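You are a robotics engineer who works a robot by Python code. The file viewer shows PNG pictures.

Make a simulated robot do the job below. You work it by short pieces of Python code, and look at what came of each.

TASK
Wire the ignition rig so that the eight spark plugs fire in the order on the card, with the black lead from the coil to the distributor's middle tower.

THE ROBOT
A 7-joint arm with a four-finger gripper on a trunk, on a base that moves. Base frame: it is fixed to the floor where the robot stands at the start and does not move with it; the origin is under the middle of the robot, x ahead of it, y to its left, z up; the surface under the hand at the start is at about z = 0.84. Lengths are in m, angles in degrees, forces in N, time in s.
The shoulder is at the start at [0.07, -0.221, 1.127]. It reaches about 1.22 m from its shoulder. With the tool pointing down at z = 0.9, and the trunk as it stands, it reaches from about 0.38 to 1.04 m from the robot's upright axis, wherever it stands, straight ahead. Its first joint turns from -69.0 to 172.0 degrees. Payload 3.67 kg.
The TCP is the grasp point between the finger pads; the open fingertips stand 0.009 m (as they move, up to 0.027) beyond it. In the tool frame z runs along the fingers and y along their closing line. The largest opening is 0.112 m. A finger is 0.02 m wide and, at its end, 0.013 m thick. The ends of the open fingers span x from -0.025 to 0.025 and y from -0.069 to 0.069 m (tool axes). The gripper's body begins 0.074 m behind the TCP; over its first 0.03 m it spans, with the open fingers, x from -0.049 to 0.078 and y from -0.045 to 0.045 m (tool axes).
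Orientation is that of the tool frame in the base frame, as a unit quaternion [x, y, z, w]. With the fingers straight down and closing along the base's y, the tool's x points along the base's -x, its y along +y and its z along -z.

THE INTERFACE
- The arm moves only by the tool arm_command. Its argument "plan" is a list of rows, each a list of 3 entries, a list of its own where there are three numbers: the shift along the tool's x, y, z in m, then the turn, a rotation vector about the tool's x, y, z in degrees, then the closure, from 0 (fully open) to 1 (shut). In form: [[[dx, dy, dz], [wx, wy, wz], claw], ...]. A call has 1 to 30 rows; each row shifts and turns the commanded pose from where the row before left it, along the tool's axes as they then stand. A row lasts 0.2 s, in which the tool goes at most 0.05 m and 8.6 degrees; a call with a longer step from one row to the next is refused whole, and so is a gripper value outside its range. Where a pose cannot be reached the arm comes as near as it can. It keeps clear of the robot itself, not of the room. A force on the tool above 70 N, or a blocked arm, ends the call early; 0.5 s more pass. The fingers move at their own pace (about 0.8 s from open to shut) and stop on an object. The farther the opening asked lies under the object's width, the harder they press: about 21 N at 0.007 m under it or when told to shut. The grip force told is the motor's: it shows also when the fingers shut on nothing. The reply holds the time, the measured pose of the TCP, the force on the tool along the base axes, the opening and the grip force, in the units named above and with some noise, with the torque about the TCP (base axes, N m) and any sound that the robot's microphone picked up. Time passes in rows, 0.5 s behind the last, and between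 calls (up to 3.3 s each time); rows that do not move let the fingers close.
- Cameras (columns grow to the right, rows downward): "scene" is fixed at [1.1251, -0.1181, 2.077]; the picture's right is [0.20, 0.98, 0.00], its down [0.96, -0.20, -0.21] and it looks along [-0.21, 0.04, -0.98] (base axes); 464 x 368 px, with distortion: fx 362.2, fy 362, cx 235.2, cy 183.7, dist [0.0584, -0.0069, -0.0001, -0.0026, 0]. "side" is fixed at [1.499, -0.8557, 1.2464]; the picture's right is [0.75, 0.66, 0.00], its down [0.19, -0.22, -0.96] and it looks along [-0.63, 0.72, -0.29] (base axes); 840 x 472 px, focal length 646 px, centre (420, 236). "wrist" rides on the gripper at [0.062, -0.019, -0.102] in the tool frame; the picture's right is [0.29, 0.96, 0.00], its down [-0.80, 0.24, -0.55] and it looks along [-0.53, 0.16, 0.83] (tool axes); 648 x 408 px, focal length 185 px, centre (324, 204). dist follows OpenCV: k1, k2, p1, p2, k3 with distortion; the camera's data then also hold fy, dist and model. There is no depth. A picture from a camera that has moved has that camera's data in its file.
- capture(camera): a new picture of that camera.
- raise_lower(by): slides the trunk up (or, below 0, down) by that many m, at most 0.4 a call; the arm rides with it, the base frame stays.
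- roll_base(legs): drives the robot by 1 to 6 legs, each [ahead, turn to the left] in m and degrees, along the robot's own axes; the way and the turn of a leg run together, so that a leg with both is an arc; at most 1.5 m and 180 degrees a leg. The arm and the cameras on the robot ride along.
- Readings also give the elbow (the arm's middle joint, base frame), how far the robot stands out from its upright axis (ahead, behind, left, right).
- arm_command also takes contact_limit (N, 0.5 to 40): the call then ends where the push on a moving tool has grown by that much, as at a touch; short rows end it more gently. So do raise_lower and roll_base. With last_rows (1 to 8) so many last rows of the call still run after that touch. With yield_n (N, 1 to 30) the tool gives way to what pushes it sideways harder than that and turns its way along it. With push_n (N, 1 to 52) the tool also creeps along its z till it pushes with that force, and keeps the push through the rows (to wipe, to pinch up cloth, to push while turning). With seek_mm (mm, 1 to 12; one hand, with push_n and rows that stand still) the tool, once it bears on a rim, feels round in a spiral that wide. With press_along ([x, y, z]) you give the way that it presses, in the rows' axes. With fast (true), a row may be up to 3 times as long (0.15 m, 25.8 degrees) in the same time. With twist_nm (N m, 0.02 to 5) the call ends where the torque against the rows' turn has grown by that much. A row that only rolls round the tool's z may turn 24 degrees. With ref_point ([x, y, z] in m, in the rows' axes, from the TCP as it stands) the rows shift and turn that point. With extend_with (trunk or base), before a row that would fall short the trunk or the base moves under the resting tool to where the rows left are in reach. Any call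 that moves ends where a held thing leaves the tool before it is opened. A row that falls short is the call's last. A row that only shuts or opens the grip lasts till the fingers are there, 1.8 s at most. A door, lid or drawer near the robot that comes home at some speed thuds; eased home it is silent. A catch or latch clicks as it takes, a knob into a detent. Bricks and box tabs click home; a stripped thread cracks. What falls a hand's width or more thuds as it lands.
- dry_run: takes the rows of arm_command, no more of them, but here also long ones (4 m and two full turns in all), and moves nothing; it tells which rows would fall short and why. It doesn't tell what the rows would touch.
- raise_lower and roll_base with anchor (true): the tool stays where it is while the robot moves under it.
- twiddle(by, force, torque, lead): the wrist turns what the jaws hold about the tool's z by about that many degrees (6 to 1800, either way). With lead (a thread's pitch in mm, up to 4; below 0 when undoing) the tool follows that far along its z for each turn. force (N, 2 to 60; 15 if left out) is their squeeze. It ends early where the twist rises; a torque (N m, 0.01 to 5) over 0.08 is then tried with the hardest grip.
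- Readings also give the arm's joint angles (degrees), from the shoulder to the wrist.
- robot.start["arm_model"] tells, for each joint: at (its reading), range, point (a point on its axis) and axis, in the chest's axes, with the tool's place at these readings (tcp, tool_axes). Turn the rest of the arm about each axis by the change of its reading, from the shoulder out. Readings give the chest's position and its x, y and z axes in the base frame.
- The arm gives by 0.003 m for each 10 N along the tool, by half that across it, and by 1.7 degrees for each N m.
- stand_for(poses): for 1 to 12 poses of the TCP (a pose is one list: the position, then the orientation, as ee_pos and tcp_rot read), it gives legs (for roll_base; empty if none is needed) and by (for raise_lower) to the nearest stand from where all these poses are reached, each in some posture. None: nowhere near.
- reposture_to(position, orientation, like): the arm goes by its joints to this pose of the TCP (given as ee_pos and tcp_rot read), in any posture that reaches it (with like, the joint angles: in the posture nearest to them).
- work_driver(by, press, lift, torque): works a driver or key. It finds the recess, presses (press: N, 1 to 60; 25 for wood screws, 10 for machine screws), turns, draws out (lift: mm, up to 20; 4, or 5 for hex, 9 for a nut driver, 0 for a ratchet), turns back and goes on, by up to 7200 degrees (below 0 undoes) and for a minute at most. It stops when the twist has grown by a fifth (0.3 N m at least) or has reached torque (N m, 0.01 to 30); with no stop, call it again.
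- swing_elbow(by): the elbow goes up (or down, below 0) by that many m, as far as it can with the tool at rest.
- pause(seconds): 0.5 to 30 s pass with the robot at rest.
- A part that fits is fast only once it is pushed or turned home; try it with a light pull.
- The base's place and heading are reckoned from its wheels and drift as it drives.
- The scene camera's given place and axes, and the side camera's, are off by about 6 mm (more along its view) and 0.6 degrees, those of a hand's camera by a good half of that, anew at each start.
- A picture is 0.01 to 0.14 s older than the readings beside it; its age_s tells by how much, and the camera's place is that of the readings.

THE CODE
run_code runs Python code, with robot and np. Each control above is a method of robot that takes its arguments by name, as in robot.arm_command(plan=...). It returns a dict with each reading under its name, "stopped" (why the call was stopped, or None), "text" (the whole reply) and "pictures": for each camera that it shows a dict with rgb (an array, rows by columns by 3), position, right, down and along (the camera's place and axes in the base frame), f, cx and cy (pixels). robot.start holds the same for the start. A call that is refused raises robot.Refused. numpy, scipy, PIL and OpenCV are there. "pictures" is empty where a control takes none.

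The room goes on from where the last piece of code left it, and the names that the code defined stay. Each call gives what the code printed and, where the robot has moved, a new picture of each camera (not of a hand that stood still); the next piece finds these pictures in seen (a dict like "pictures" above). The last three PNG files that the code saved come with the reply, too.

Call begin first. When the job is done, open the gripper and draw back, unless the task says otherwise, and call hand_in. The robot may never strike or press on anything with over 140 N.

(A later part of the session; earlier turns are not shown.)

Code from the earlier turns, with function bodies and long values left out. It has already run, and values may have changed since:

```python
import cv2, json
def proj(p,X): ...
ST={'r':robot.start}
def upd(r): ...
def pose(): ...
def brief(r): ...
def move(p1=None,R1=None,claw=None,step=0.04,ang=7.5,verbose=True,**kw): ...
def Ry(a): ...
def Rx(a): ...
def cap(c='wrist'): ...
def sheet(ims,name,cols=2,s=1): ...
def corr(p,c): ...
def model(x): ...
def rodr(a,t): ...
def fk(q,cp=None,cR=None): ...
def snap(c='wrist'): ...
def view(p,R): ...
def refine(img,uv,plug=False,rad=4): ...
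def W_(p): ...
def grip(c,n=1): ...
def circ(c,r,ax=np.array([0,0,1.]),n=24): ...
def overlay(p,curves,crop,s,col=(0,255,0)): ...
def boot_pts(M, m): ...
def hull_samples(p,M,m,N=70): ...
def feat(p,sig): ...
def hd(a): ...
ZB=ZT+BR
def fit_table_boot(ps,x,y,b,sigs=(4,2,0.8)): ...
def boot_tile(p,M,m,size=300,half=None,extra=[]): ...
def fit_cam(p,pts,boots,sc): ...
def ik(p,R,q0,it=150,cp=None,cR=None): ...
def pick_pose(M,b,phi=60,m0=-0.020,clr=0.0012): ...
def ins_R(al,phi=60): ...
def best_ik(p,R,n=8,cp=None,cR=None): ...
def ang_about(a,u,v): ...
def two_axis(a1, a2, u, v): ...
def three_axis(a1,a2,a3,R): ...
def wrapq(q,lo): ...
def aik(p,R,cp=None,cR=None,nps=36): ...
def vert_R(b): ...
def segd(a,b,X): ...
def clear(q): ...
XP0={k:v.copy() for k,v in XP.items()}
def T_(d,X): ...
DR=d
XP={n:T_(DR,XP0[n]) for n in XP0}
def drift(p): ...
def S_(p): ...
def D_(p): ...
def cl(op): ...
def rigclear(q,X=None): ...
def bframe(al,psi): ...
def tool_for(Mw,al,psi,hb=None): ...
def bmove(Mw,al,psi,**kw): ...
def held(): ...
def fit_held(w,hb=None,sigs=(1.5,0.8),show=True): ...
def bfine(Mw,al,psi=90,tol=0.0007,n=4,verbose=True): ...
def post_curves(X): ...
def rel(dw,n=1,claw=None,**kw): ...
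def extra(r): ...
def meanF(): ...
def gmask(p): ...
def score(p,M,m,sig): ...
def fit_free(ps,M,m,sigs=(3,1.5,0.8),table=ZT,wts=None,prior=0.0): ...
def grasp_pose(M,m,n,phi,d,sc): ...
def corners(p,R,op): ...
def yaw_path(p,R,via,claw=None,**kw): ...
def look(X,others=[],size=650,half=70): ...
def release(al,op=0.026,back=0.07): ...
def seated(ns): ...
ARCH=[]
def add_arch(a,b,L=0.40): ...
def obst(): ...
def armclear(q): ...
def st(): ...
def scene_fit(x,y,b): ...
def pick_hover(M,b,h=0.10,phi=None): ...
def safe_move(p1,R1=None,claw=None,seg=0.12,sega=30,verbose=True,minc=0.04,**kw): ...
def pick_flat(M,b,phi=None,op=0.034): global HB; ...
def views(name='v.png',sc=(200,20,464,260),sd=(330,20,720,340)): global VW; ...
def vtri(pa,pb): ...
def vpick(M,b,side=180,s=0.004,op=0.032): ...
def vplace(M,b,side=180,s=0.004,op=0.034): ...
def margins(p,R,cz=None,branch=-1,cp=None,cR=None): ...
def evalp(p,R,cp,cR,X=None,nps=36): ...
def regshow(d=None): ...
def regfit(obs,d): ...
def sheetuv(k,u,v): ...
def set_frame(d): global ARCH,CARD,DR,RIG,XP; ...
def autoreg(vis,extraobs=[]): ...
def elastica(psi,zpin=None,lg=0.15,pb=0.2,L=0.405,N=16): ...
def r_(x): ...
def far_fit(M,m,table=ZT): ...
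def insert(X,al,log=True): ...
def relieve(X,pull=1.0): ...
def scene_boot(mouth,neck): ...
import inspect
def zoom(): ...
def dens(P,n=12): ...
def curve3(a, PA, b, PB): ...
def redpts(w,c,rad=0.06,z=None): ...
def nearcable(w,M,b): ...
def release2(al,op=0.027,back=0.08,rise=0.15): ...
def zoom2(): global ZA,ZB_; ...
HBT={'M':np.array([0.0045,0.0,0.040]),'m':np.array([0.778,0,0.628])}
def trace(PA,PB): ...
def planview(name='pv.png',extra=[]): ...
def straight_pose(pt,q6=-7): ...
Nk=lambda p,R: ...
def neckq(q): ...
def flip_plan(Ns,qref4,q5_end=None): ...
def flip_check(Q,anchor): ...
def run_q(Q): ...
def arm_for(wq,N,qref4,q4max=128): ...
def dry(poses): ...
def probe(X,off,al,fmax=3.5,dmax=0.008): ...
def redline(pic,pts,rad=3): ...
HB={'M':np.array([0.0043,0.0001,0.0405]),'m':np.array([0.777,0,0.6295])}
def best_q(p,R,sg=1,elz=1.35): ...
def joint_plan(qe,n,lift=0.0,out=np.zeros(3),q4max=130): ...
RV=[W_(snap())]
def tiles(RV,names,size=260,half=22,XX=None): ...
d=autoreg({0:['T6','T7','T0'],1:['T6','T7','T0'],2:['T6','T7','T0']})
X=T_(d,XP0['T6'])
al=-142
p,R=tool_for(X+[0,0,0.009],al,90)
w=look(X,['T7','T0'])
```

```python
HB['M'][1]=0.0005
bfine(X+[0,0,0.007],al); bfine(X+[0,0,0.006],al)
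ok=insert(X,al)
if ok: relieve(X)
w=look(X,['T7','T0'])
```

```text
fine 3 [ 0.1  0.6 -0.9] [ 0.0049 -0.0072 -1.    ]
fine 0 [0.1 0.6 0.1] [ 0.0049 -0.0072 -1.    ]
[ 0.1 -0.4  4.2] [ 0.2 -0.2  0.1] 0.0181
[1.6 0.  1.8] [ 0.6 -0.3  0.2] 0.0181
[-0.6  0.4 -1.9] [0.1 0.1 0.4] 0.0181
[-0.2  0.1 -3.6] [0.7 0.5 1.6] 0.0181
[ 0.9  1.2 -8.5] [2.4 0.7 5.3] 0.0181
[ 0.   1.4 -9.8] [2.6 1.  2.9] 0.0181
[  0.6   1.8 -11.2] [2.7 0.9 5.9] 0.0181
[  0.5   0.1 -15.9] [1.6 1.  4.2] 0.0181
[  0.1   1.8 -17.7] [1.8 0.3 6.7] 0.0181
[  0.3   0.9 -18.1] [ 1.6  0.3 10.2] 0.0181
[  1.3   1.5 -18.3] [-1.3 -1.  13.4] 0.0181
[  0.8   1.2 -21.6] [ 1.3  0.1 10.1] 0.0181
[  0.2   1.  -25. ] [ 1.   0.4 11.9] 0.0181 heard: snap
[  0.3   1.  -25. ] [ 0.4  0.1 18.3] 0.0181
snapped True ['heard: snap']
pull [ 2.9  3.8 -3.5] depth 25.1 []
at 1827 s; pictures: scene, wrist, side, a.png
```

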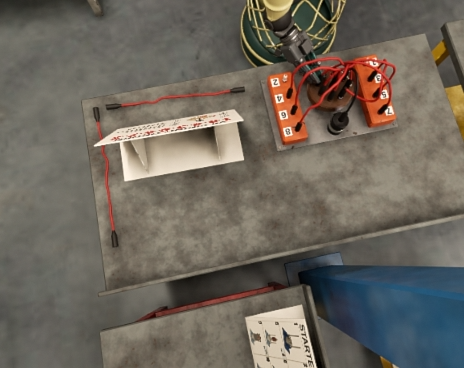

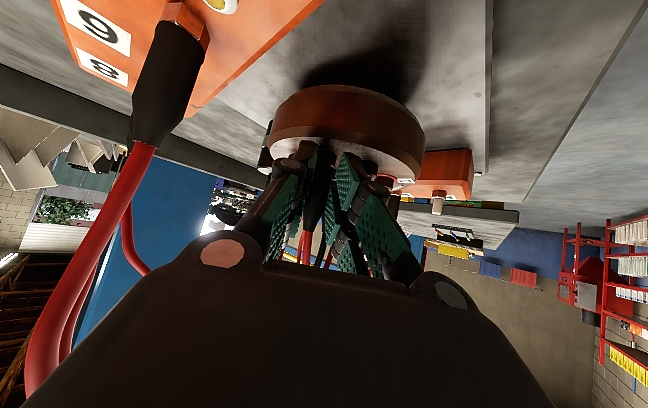

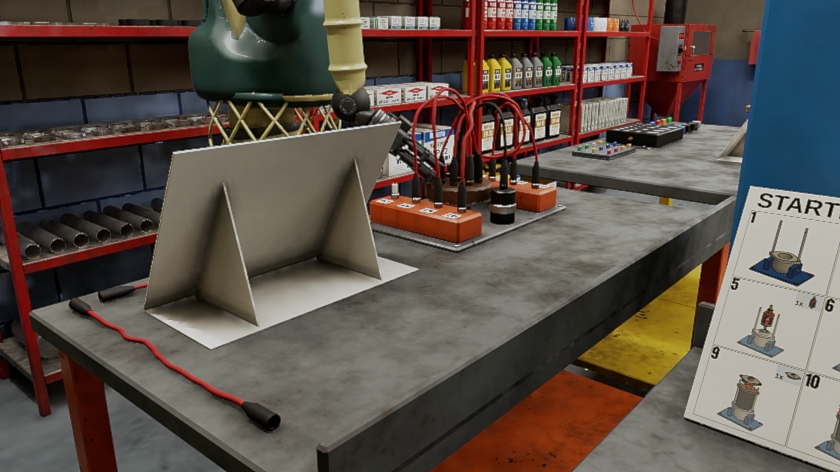

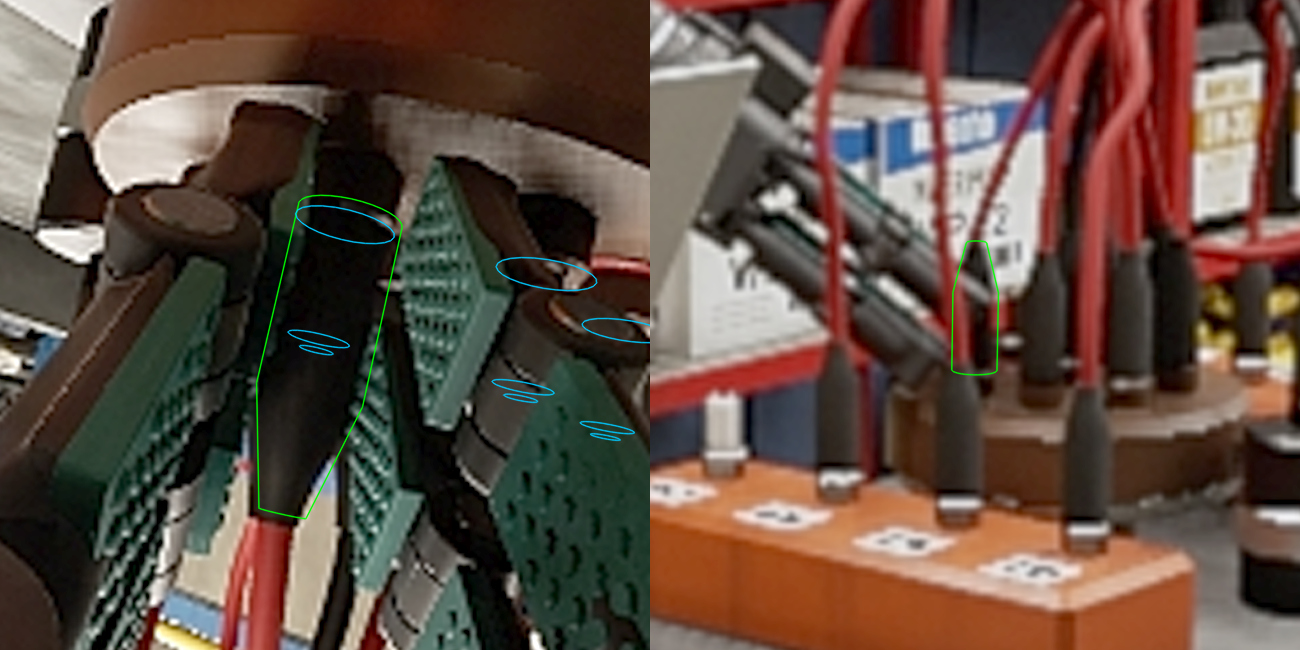

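```python
p,R=pose()
grip(cl(0.025),2)
for d_ in [hd(al)*0.016+[0,0,0.014], hd(al)*0.042+[0,0,0.045]]:
    r=move(p+d_,R,step=0.006,contact_limit=3.5)
    if r['stopped']: raise RuntimeError(r['text'])
seated(['T6'])
safe_move(p+hd(-148)*0.075+[0,0,0.12],R,step=0.012,contact_limit=3)
safe_move(p+hd(-135)*0.08+[0,0,0.24],R,step=0.02,contact_limit=3)
zoom2()
```

```text
t=1828.2 pos=[0.5779, 0.2482, 0.9641] F=[0.3, -0.1, 0.4] T=[-0.01, 0.02, 0.03] op=0.0251 gf=0.1 stop=None
t=1829.7 pos=[0.5683, 0.2374, 0.9806] F=[0.6, -0.4, 1.1] T=[0.0, 0.01, 0.02] op=0.0251 gf=0.0 stop=None err [ 2.3 -0.8  2.4] 0.11
t=1831.9 pos=[0.5463, 0.2216, 1.0102] F=[0.4, -0.3, 0.3] T=[-0.02, 0.02, -0.03] op=0.0251 gf=0.3 stop=None err [ 0.8 -0.6  1. ] 0.23
t=1836.7 pos=[0.5128, 0.2101, 1.0835] F=[-0.5, 0.1, -0.2] op=0.0251 err [-2.2  1.7 -0.7] q [139  27 -21 131 -59  46  -1] card 0.27 rig 0.13 
t=1842.6 pos=[0.5211, 0.1912, 1.2007] F=[-0.1, 0.6, 0.2] op=0.0251 err [-0.9 -0.3 -3.5] q [156  25 -26 132 -74  36  15] card 0.3 rig 0.2
at 1844 s; pictures: scene, wrist, side, s.png, za.png, zb.png
```

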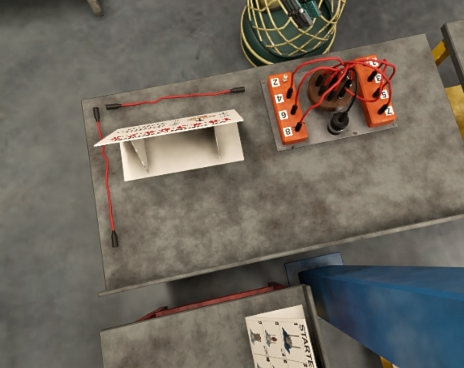

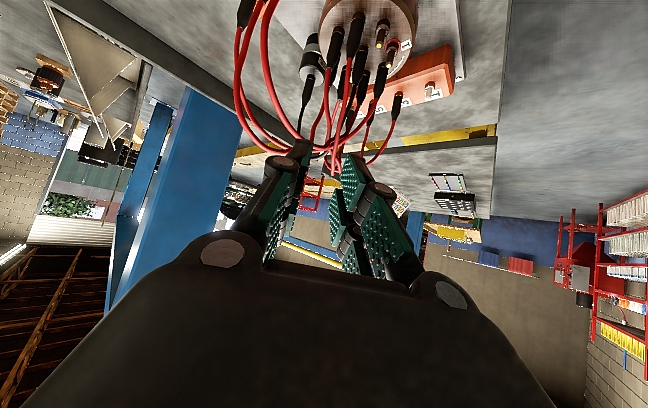

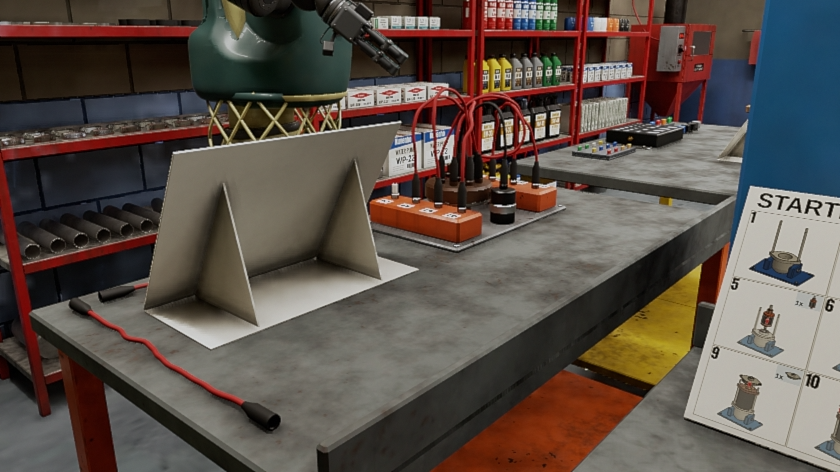

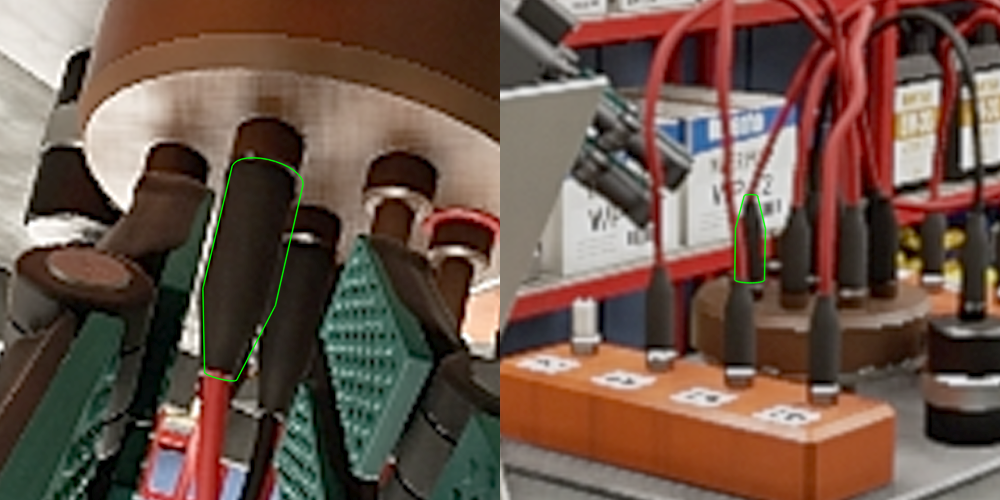

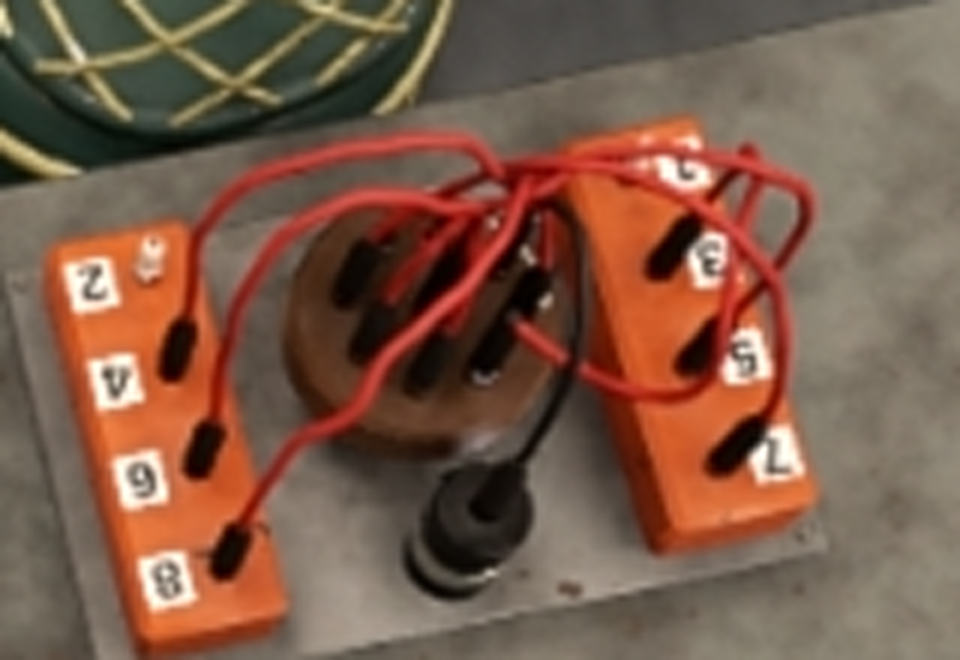

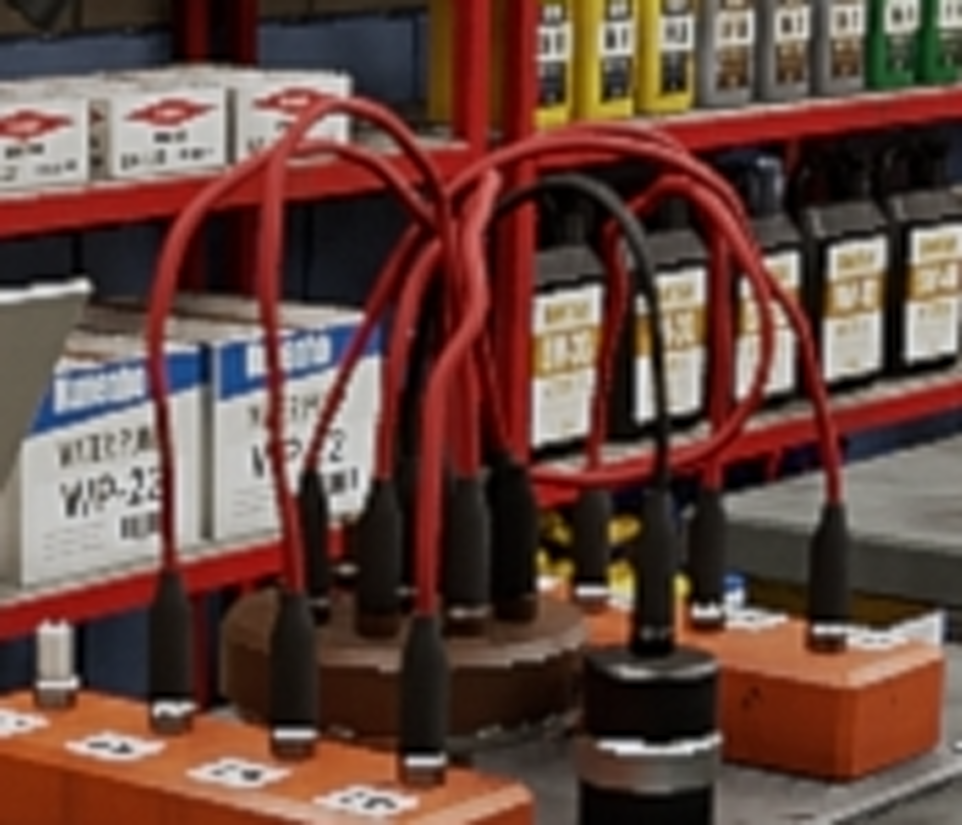

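```python
d2=d.copy(); d2[2]=0.0001; d2[:2]+=[0.0003,0.0005]; set_frame(d2)
pts7=np.array([[0.739,0.452,0.966],[0.735,0.445,1.04],[0.71,0.41,1.10],[0.675,0.365,1.125],[0.64,0.32,1.11],[0.615,0.285,1.05],[0.601,0.265,0.992]])
ARCH.append(dens(pts7,5))
MA,bA=scene_boot((245,90.3),(229,92.5)); MA0,bA0=scene_boot((106.5,107),(122,105))
HB1={'M':np.array([-0.0085,0.0,0.040]),'m':np.array([0.515,0,0.857])}
def show(tag,p,R,cz=None):
    cp=np.array(ST['r']['chest position']); cR=np.array(ST['r']['chest axes']).T
    if cz: cp[2]=cz
    A_=[a for a in aik(p,R,cp,cR,144) if a[2][2]>cp[2]+0.1]
    print(tag,[[(round(float(a[0])),np.round(a[1]).astype(int).tolist()) for a in A_ if np.sign(a[1][5])==sg][:1] for sg in (-1,1)])
for cz in [1.375,1.25]:
    print('cz',cz)
    show('pickA1',*pick_pose(MA,bA,58,-0.021),cz)
    for a_ in [90,110,130]: show(f'P2 {a_}',*tool_for(XP['P2']-[0,0,0.02],a_,90,HB1),cz)
    show('pickA0',*pick_pose([0.50,-0.28,ZB],-92,39,-0.031),cz)
    show('c1',*tool_for([0.50,-0.12,1.03],-100,80,HBT),cz)
    show('c2',*tool_for([0.50,0.12,1.08],-130,90,HBT),cz)
    show('c3',*tool_for([0.54,0.275,1.02],-157,90,HBT),cz)
    show('T7',*tool_for(XP['T7']-[0,0,0.02],-160,90,HBT),cz)
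    show('T0',*tool_for(XP['T0']-[0,0,0.02],160,90,HBT),cz)
```

```text
scene [0.5215 0.0283 0.8505] 90.5 0.58
scene [ 0.4878 -0.4734  0.8505] -95.1 0.56
cz 1.375
pickA1 [[], []]
P2 90 [[(21, [119, -1, -10, 107, -56, -27, 151])], [(37, [119, 14, 3, 107, 103, 42, -17])]]
P2 110 [[(18, [111, 45, 31, 114, -113, -71, 154])], [(30, [121, 8, -3, 114, 83, 31, -13])]]
P2 130 [[(24, [116, 44, 22, 120, -125, -62, 146])], [(24, [121, 8, -6, 120, 52, 29, -1])]]
pickA0 [[(53, [115, 43, -16, 91, -101, -34, -27])], [(25, [119, 57, -5, 91, 70, 48, 147])]]
c1 [[(27, [143, 51, -36, 87, 27, -63, -145])], [(38, [125, 36, -46, 87, -126, 77, 18])]]
c2 [[(20, [32, 105, 122, 124, -46, -17, -56])], [(20, [145, 31, -36, 124, -94, 51, 14])]]
c3 [[(10, [133, 28, -8, 134, 154, -50, 162])], [(10, [129, 13, -15, 134, -31, 58, 0])]]
T7 [[(9, [115, -4, -19, 126, 155, -67, -163])], [(18, [119, 11, -10, 126, -24, 60, 0])]]
T0 [[(16, [112, 24, 22, 124, -148, -74, 155])], [(20, [118, -3, 4, 124, 34, 57, 2])]]
cz 1.25
pickA1 [[(44, [126, 52, -18, 86, 33, -71, 27])], [(18, [125, 50, -19, 86, -145, 72, -154])]]
P2 90 [[(26, [133, 5, -5, 113, -57, -37, 146])], [(31, [133, 9, -2, 113, 118, 40, -31])]]
P2 110 [[(25, [124, 49, 31, 119, -105, -77, 147])], [(25, [135, 6, -5, 119, 98, 31, -30])]]
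P2 130 [[(19, [137, 18, -1, 125, -110, -37, 152])], [(19, [137, 8, -7, 125, 68, 26, -20])]]
pickA0 [[(45, [120, 23, -38, 99, -73, -14, -42])], [(41, [117, 20, -40, 99, 117, 11, 131])]]
c1 [[(24, [146, 38, -47, 89, 37, -74, -148])], [(33, [136, 31, -53, 89, -131, 82, 24])]]
c2 [[(18, [40, 111, 128, 126, -49, -28, -43])], [(18, [40, 111, 128, 126, 131, 28, 137])]]
c3 [[(5, [151, 24, -12, 139, 154, -38, 167])], [(5, [148, 11, -17, 139, -36, 45, 5])]]
T7 [[(11, [128, -10, -24, 133, 148, -63, -153])], [(11, [135, 10, -13, 133, -27, 51, 3])]]
T0 [[(13, [131, 16, 15, 131, -139, -62, 158])], [(13, [134, -3, 4, 131, 38, 49, -3])]]
at 1845 s; pictures: scene, wrist, side
```

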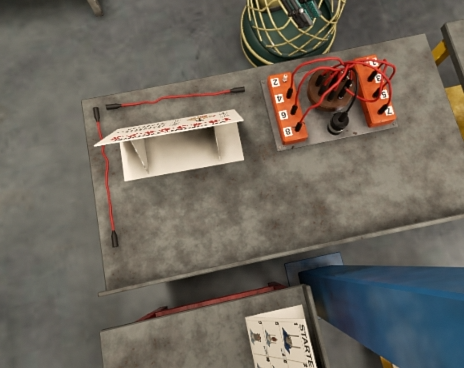

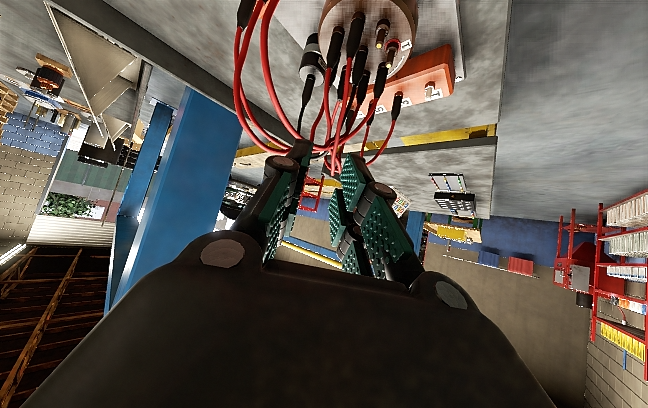

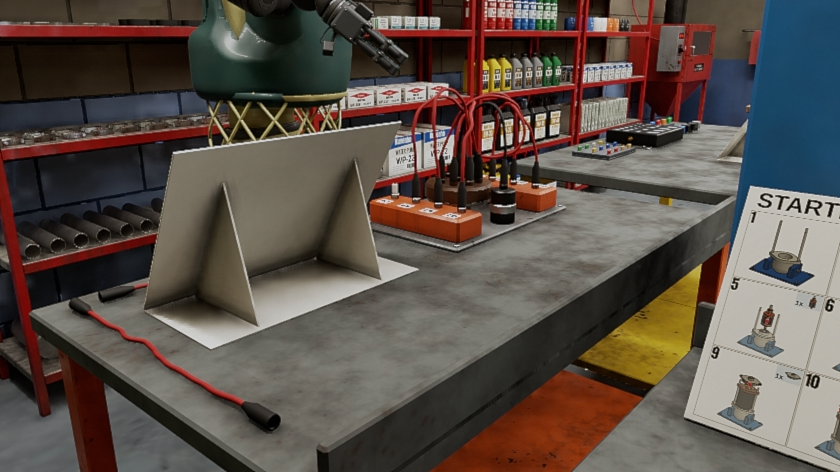

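```python
p=np.array([0.52,0.06,1.2]); R=vert_R(170)
A_=sorted([a for a in best_q(p,R,-1) if a[0]>15],key=lambda a:np.abs(a[1]-np.array([145,35,-15,105,-20,-40,-10])).sum()); qe=np.array(A_[0][1]); print(np.round(qe))
Q=joint_plan(qe,3,0.0,out=[0.02,-0.02,0]); flip_check(Q,XP['P2'])
run_q(Q)
r=upd(robot.raise_lower(by=-0.11)); print(brief(r),r['chest position'])
M0=-0.021
safe_move([0.52,0.03,1.05],vert_R(120),claw=cl(0.034))
M,b=pick_hover(MA,bA,0.10)
```

```text
[155.  22. -23. 113. -15. -36.   3.]
[159.  23. -24. 129. -54.  12.  11.] maxd 0.296 minz 1.16 clear 0.197 z axis [ 0.56  0.14 -0.82] x axis [-0.75 -0.33 -0.57]
[158.  21. -22. 123. -34. -12.   7.] maxd 0.283 minz 1.158 clear 0.208 z axis [ 0.32 -0.05 -0.95] x axis [-0.94 -0.12 -0.31]
[155.  22. -23. 113. -15. -36.   3.] maxd 0.282 minz 1.156 clear 0.213 z axis [-0.  0. -1.] x axis [-0.98  0.17 -0.  ]
t=1845.9 pos=[0.5333, 0.1251, 1.1998] F=[-0.1, -0.2, 0.9] T=[0.0, 0.04, -0.01] op=0.0251 gf=0.1 stop=None [159.  23. -24. 129. -54.  12.  10.] 1.3751 []
t=1847.2 pos=[0.5316, 0.0837, 1.199] F=[-0.2, -0.9, -0.7] T=[-0.02, -0.03, -0.02] op=0.0251 gf=0.1 stop=None [158.  21. -22. 123. -32. -12.   5.] 1.3748 []
t=1848.6 pos=[0.5206, 0.0607, 1.1998] F=[0.2, 1.0, -0.2] T=[0.0, 0.02, 0.01] op=0.0251 gf=0.1 stop=None [154.  22. -23. 113. -14. -35.   2.] 1.3751 []
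t=1850.5 pos=[0.5207, 0.0599, 1.0905] F=[0.7, 0.2, -0.7] T=[0.0, -0.01, 0.0] op=0.0251 gf=0.1 stop=None [-0.1648, 0.4729, 1.2698]
t=1852.9 pos=[0.5198, 0.0295, 1.0484] F=[-0.4, 1.1, -0.4] op=0.0335 err [-0.2 -0.5 -1.6] q [146  17 -30 112   7 -32  32] card 0.16 rig 0.14 
t=1857.6 pos=[0.519, 0.0031, 0.9818] F=[0.3, -0.1, 0.2] op=0.0335 err [-2.8  4.8  4.5] q [142  53 -22  92  25 -69  36] card 0.11 rig 0.23 
hover fit [0.5253 0.0278 0.8505] 85.9 0.58
at pick: q [128.  59. -12.  87.  26. -64.  34.] e 0.0 card 0.069 rig 0.226
at 1858 s; pictures: scene, wrist, side, a.png
```

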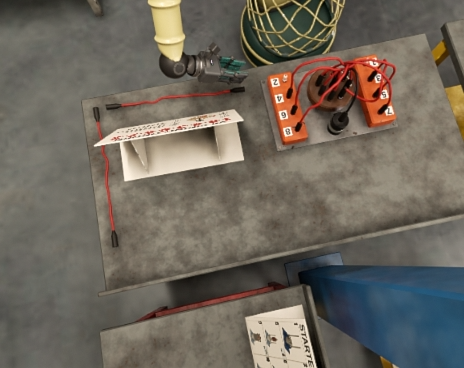

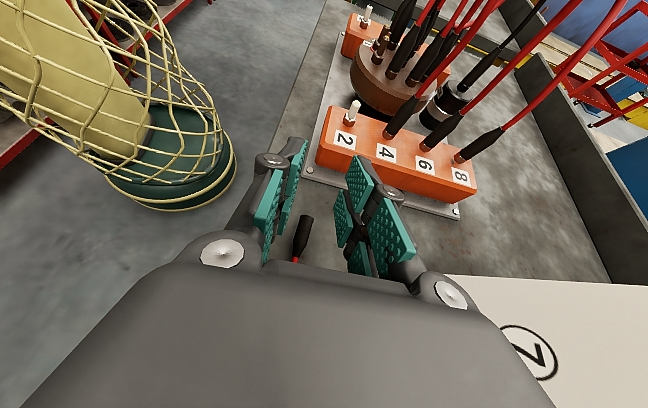

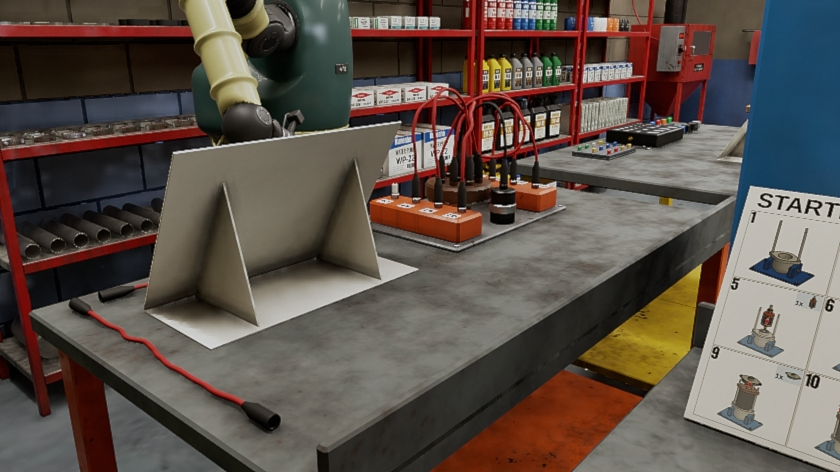

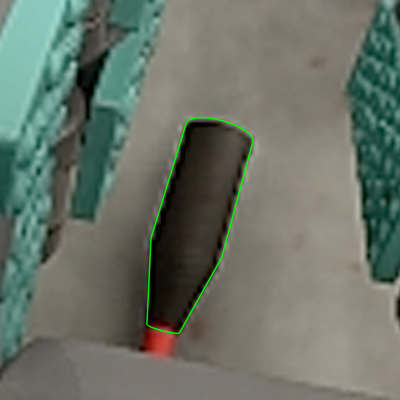

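```python
b3=pick_flat(M,b,58,op=0.032); print(b3, held())
```

```text
t=1859.9 pos=[0.5244, -0.0031, 0.9039] F=[0.7, 0.1, 0.0] op=0.0319 err [ 1.3 -1.   0.6] q [132  58 -16  88  26 -65  34] card 0.08 rig 0.23 
[0.5257 0.0287 0.8505] 85.6 0.51
t=1861.6 pos=[0.5226, 0.0016, 0.8877] F=[1.0, -0.6, -0.5] T=[0.01, -0.01, 0.02] op=0.0319 gf=0.0 stop=None err [-0.9  2.8  2.1] 0.1
t=1862.8 pos=[0.5227, -0.0037, 0.877] F=[-0.2, -0.3, -0.6] T=[0.0, 0.04, 0.02] op=0.0319 gf=0.0 stop=None err [-0.8 -2.5 -0.6] 0.38
corner 0.9
in tool [-0.0051  0.001   0.04  ] [ 0.5291 -0.0023  0.8486] 0.48
t=1864.0 pos=[0.5236, -0.0019, 0.8766] F=[0.7, -0.6, 0.4] T=[0.03, 0.0, 0.01] op=0.0184 gf=20.8 stop=None
{'M': array([-0.0058,  0.0003,  0.04  ]), 'm': array([0.5291, 0.    , 0.8486])}
t=1866.4 pos=[0.5259, -0.0036, 0.9347] F=[-0.8, 0.1, 0.4] op=0.0184 err [ 2.3 -1.6 -1.9] q [137  57 -19  90  27 -65  36] card 0.09 rig 0.23 
held fit [-0.5362 -0.1999  0.9149 -3.3281  1.9485] [-0.0076  0.0009  0.0417] [0.4786 0.034  0.8774] 0.44
85.56481474556333 (array([0.5294, 0.0288, 0.91  ]), array([0.0822, 0.9966, 0.0008]))
at 1867 s; pictures: scene, wrist, side, a.png
```

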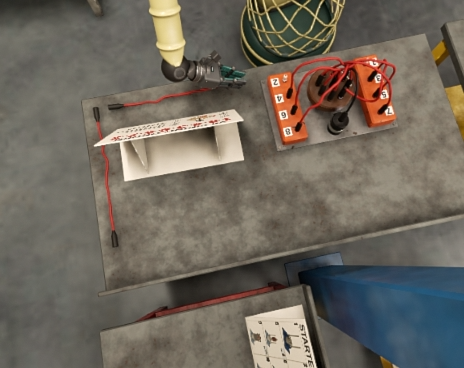

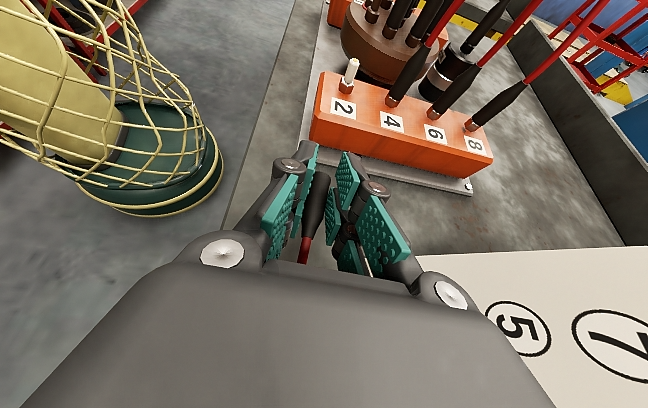

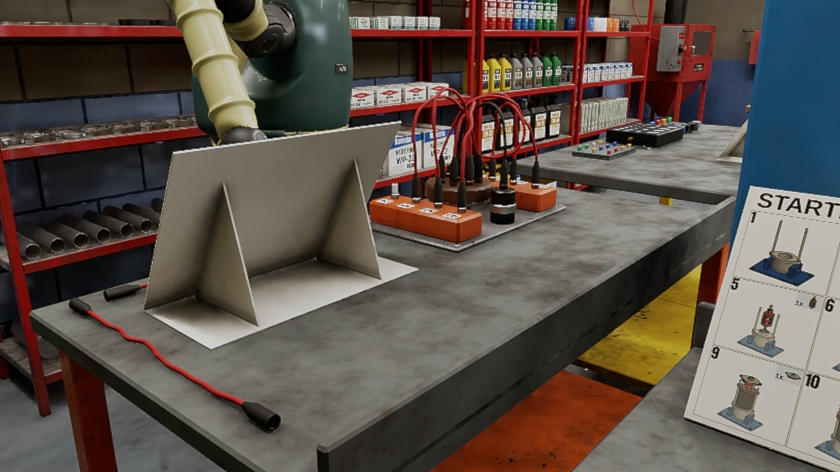

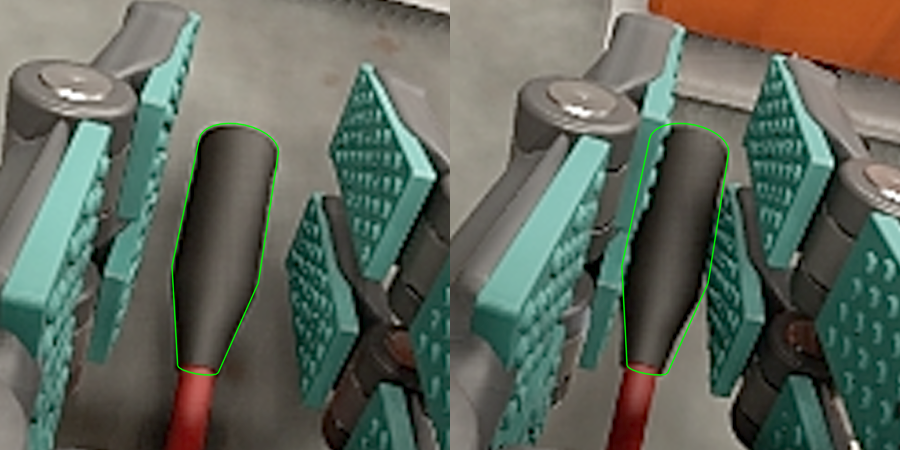

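```python
HB={'M':np.array([-0.0066,0.0005,0.0407]),'m':np.array([0.515,0,0.857])}
X=XP['P2']; al=104
bmove([0.522,0.04,0.97],92,40,step=0.015)
bmove([0.520,0.07,0.975],100,88,step=0.015)
RV=[W_(snap())]
views('v.png',sc=(90,20,350,180),sd=(80,60,480,320))
```

```text
t=1870.9 pos=[0.5248, 0.0372, 1.0142] F=[0.8, -0.9, -0.3] op=0.0184 err [3.1 4.2 3.6] q [145  27 -29 107  22 -42  43] card 0.14 rig 0.15 
t=1874.8 pos=[0.5154, 0.0952, 1.0059] F=[-0.2, 0.3, -0.5] op=0.0184 err [ 0.3  0.2 -1.5] q [130 -14 -33 120  23 -13  57] card 0.2 rig 0.06
at 1877 s; pictures: scene, wrist, side, v.png
```

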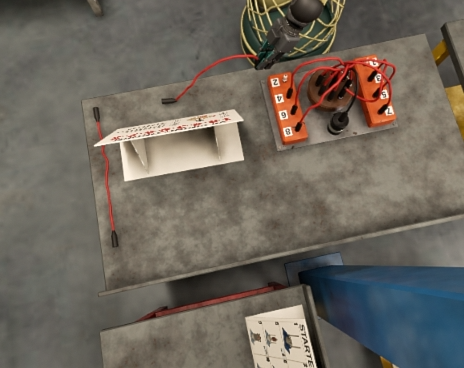

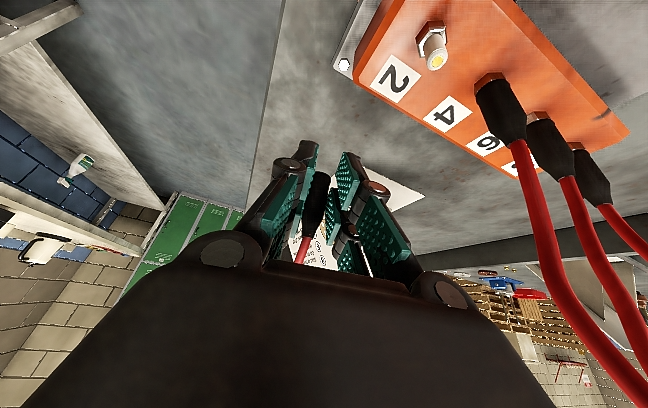

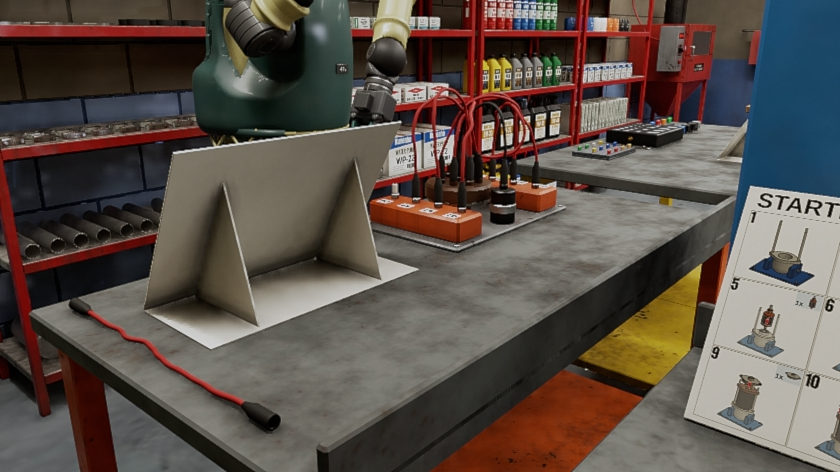

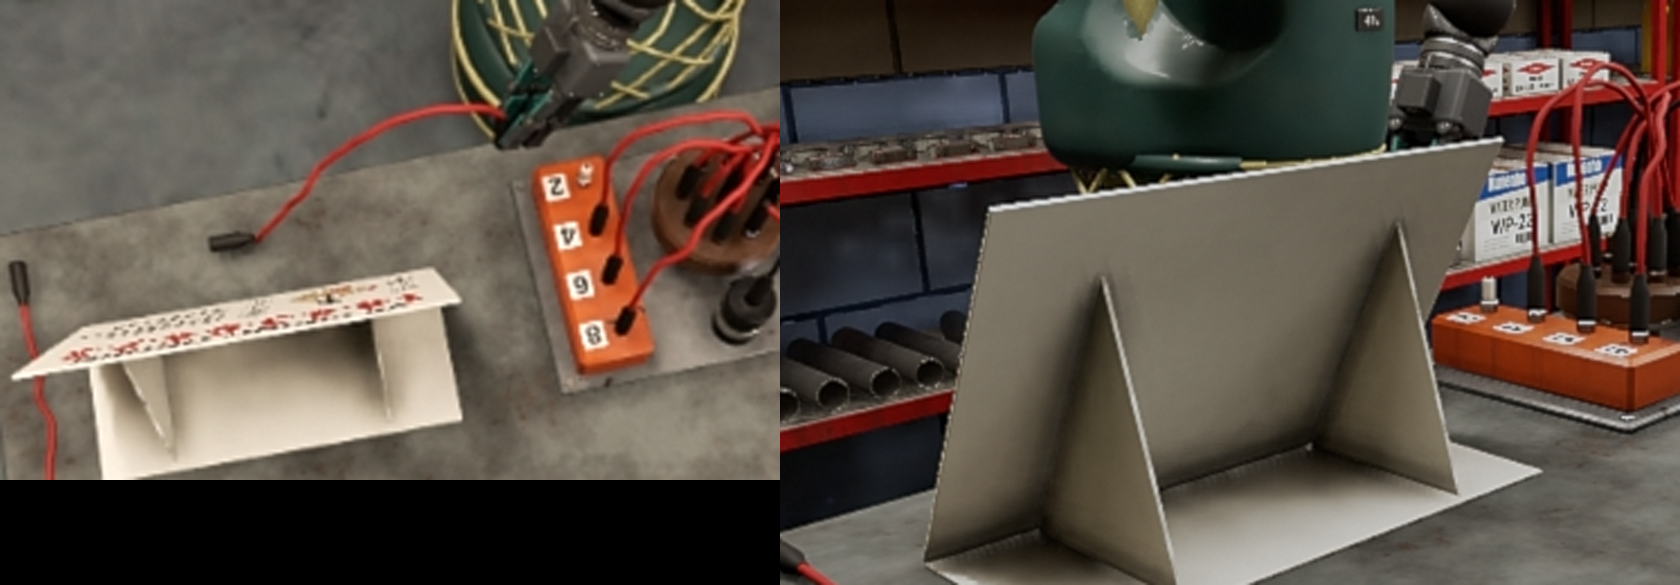

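```python
al=108
upd(robot.swing_elbow(by=0.1)); q=ST['r']['joint angles']; print(q)
for m_ in [[0.533,0.13,0.965],X+[0,0,0.009],X-[0,0,0.023]]:
    q,e,pts=ik(*tool_for(m_,al,90),q); print(np.round(q),round(e,4),round(armclear(q),3))
dry([tool_for(m_,al,90) for m_ in [[0.533,0.13,0.965],X+[0,0,0.009],X-[0,0,0.023]]])
bmove([0.533,0.13,0.965],al,90,step=0.010,contact_limit=3.5); RV.append(W_(snap()))
p,R=tool_for(X+[0,0,0.009],al,90); move(p,R,step=0.006,contact_limit=3.5)
bfine(X+[0,0,0.009],al)
w=look(X,[]); Mf,mf=fit_held(w); print(meanF(),ST['r']['joint angles'])
tiles(RV+[w],['P2'],380,19)
```

```text
[139.7, 5.5, -17.6, 120.5, -62.2, -23.4, 133.4]
[137.  -3. -15. 122. -66. -19. 138.] 0.0001 0.057
[135.  -4. -12. 119. -64. -21. 139.] 0.0 0.053
[131.  -6. -14. 118. -65. -18. 143.] 0.0 0.048
every row is in reach
t=1882.7 pos=[0.5234, 0.1545, 0.9958] F=[-0.9, 0.3, 0.2] op=0.0184 err [-0.9 -0.7 -0.7] q [137  -3 -16 122 -66 -18 138] card 0.24 rig 0.06 
t=1885.4 pos=[0.5435, 0.1892, 0.9752] F=[-0.6, 0.4, -1.1] T=[0.05, 0.01, -0.01] op=0.0184 gf=20.8 stop=None err [ 2.6 -0.7  0.4] 0.33
fine 3 [ 1.  -1.7 -0.9] [-0.0034 -0.006  -0.9998]
held fit [-0.5956 -1.8403  1.3797 -3.1364  1.2514] [-0.0084 -0.0008  0.0428] [0.4673 0.0218 0.8838] 0.49
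[ 0.02  0.22 -0.35] [134.6, -4.6, -12.4, 119.2, -63.4, -20.7, 138.4]
at 1891 s; pictures: scene, wrist, side, a.png, t.png
```

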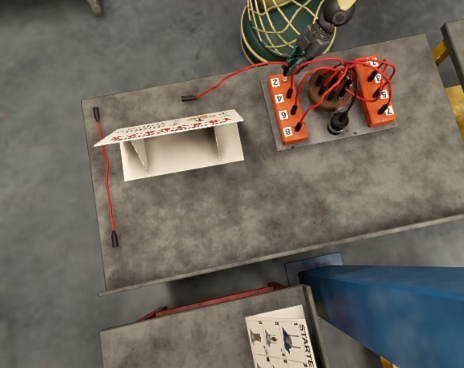

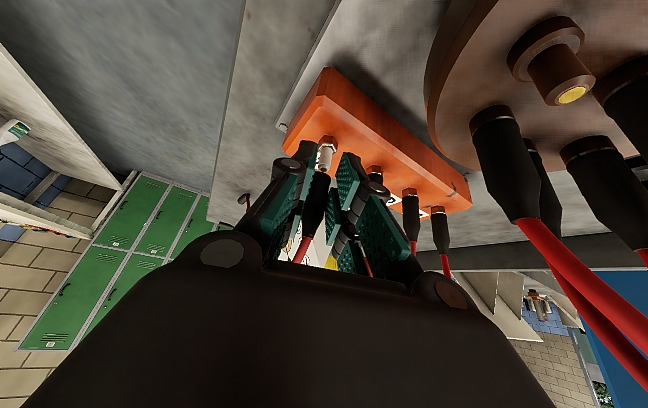

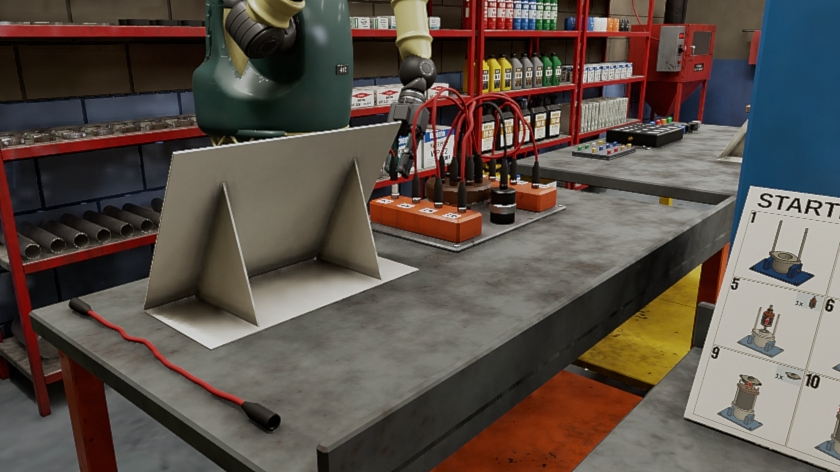

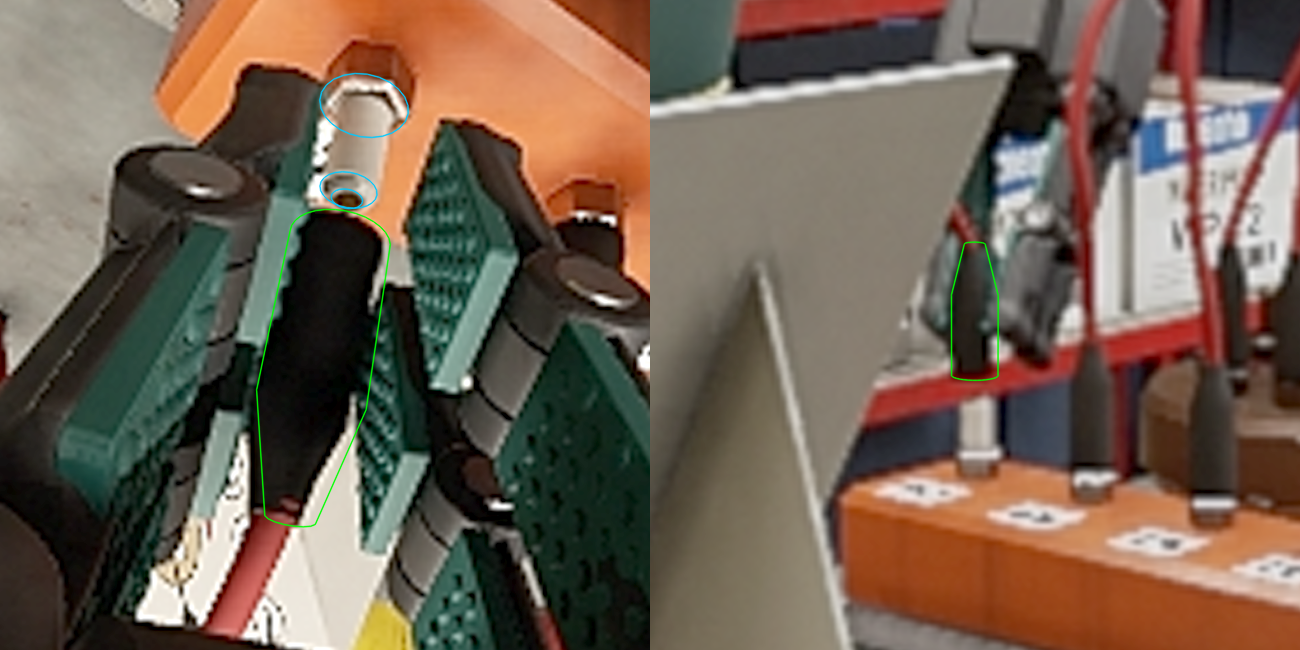

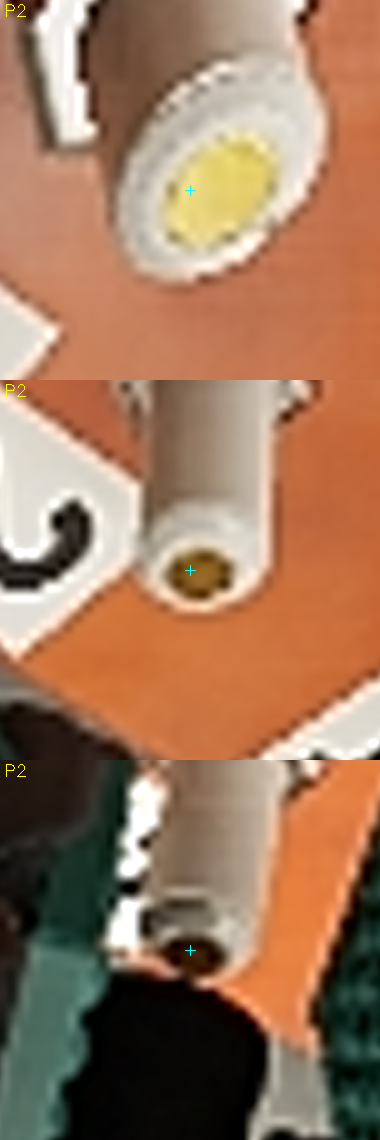

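```python
HB={'M':np.array([-0.0076,-0.0008,0.0417]),'m':np.array([0.492,0,0.8706])}
X=XP['P2']+[0.0004,0,0]
bfine(X+[0,0,0.007],al); bfine(X+[0,0,0.006],al)
ok=insert(X,al)
if ok: relieve(X)
w=look(X,[])
```

```text
fine 2 [ 0.1 -0.1  0.9] [ 0.0022 -0.0037 -1.    ]
fine 3 [-0.4  0.6 -0.9] [-0.001   0.0017 -1.    ]
[ 0.2 -0.1  3.2] [ 0.3 -0.   0.1] 0.0184
[-0.5 -0.2  0.7] [ 0.6 -0.5  0.1] 0.0184
[ 0.  -0.1 -2.5] [-0.  -0.6  0.6] 0.0184
[ 0.6 -0.8 -5.7] [-0.9 -2.6  0.9] 0.0184
[ 0.2 -0.9 -8.3] [-0.9 -3.7  2.4] 0.0184
[ 0.4 -1.6 -9.7] [-0.4 -1.6  4.4] 0.0184
[ -0.7  -0.4 -13.6] [ 1.8 -1.4  3.1] 0.0184
[ -0.2  -0.9 -16.2] [ 0.5 -0.9  7.4] 0.0184
[  0.6  -0.4 -16.5] [ 0.1 -2.7  8.5] 0.0184
[ -0.6  -0.9 -16.1] [ 0.5 -1.6  9.9] 0.0184
[ -0.6  -1.1 -17.3] [ 0.3  0.4 12.2] 0.0184
[ -0.7  -0.9 -20.6] [ 0.5  0.9 10.7] 0.0184
[  0.1  -1.  -21.8] [ 1.2  1.4 12.6] 0.0184 heard: snap
[ -0.   -0.  -22.2] [ 0.6 -1.1 17.9] 0.0181
snapped True ['heard: snap']
pull [ 0.3  3.  -2. ] depth 22.2 []
at 1920 s; pictures: scene, wrist, side, a.png
```

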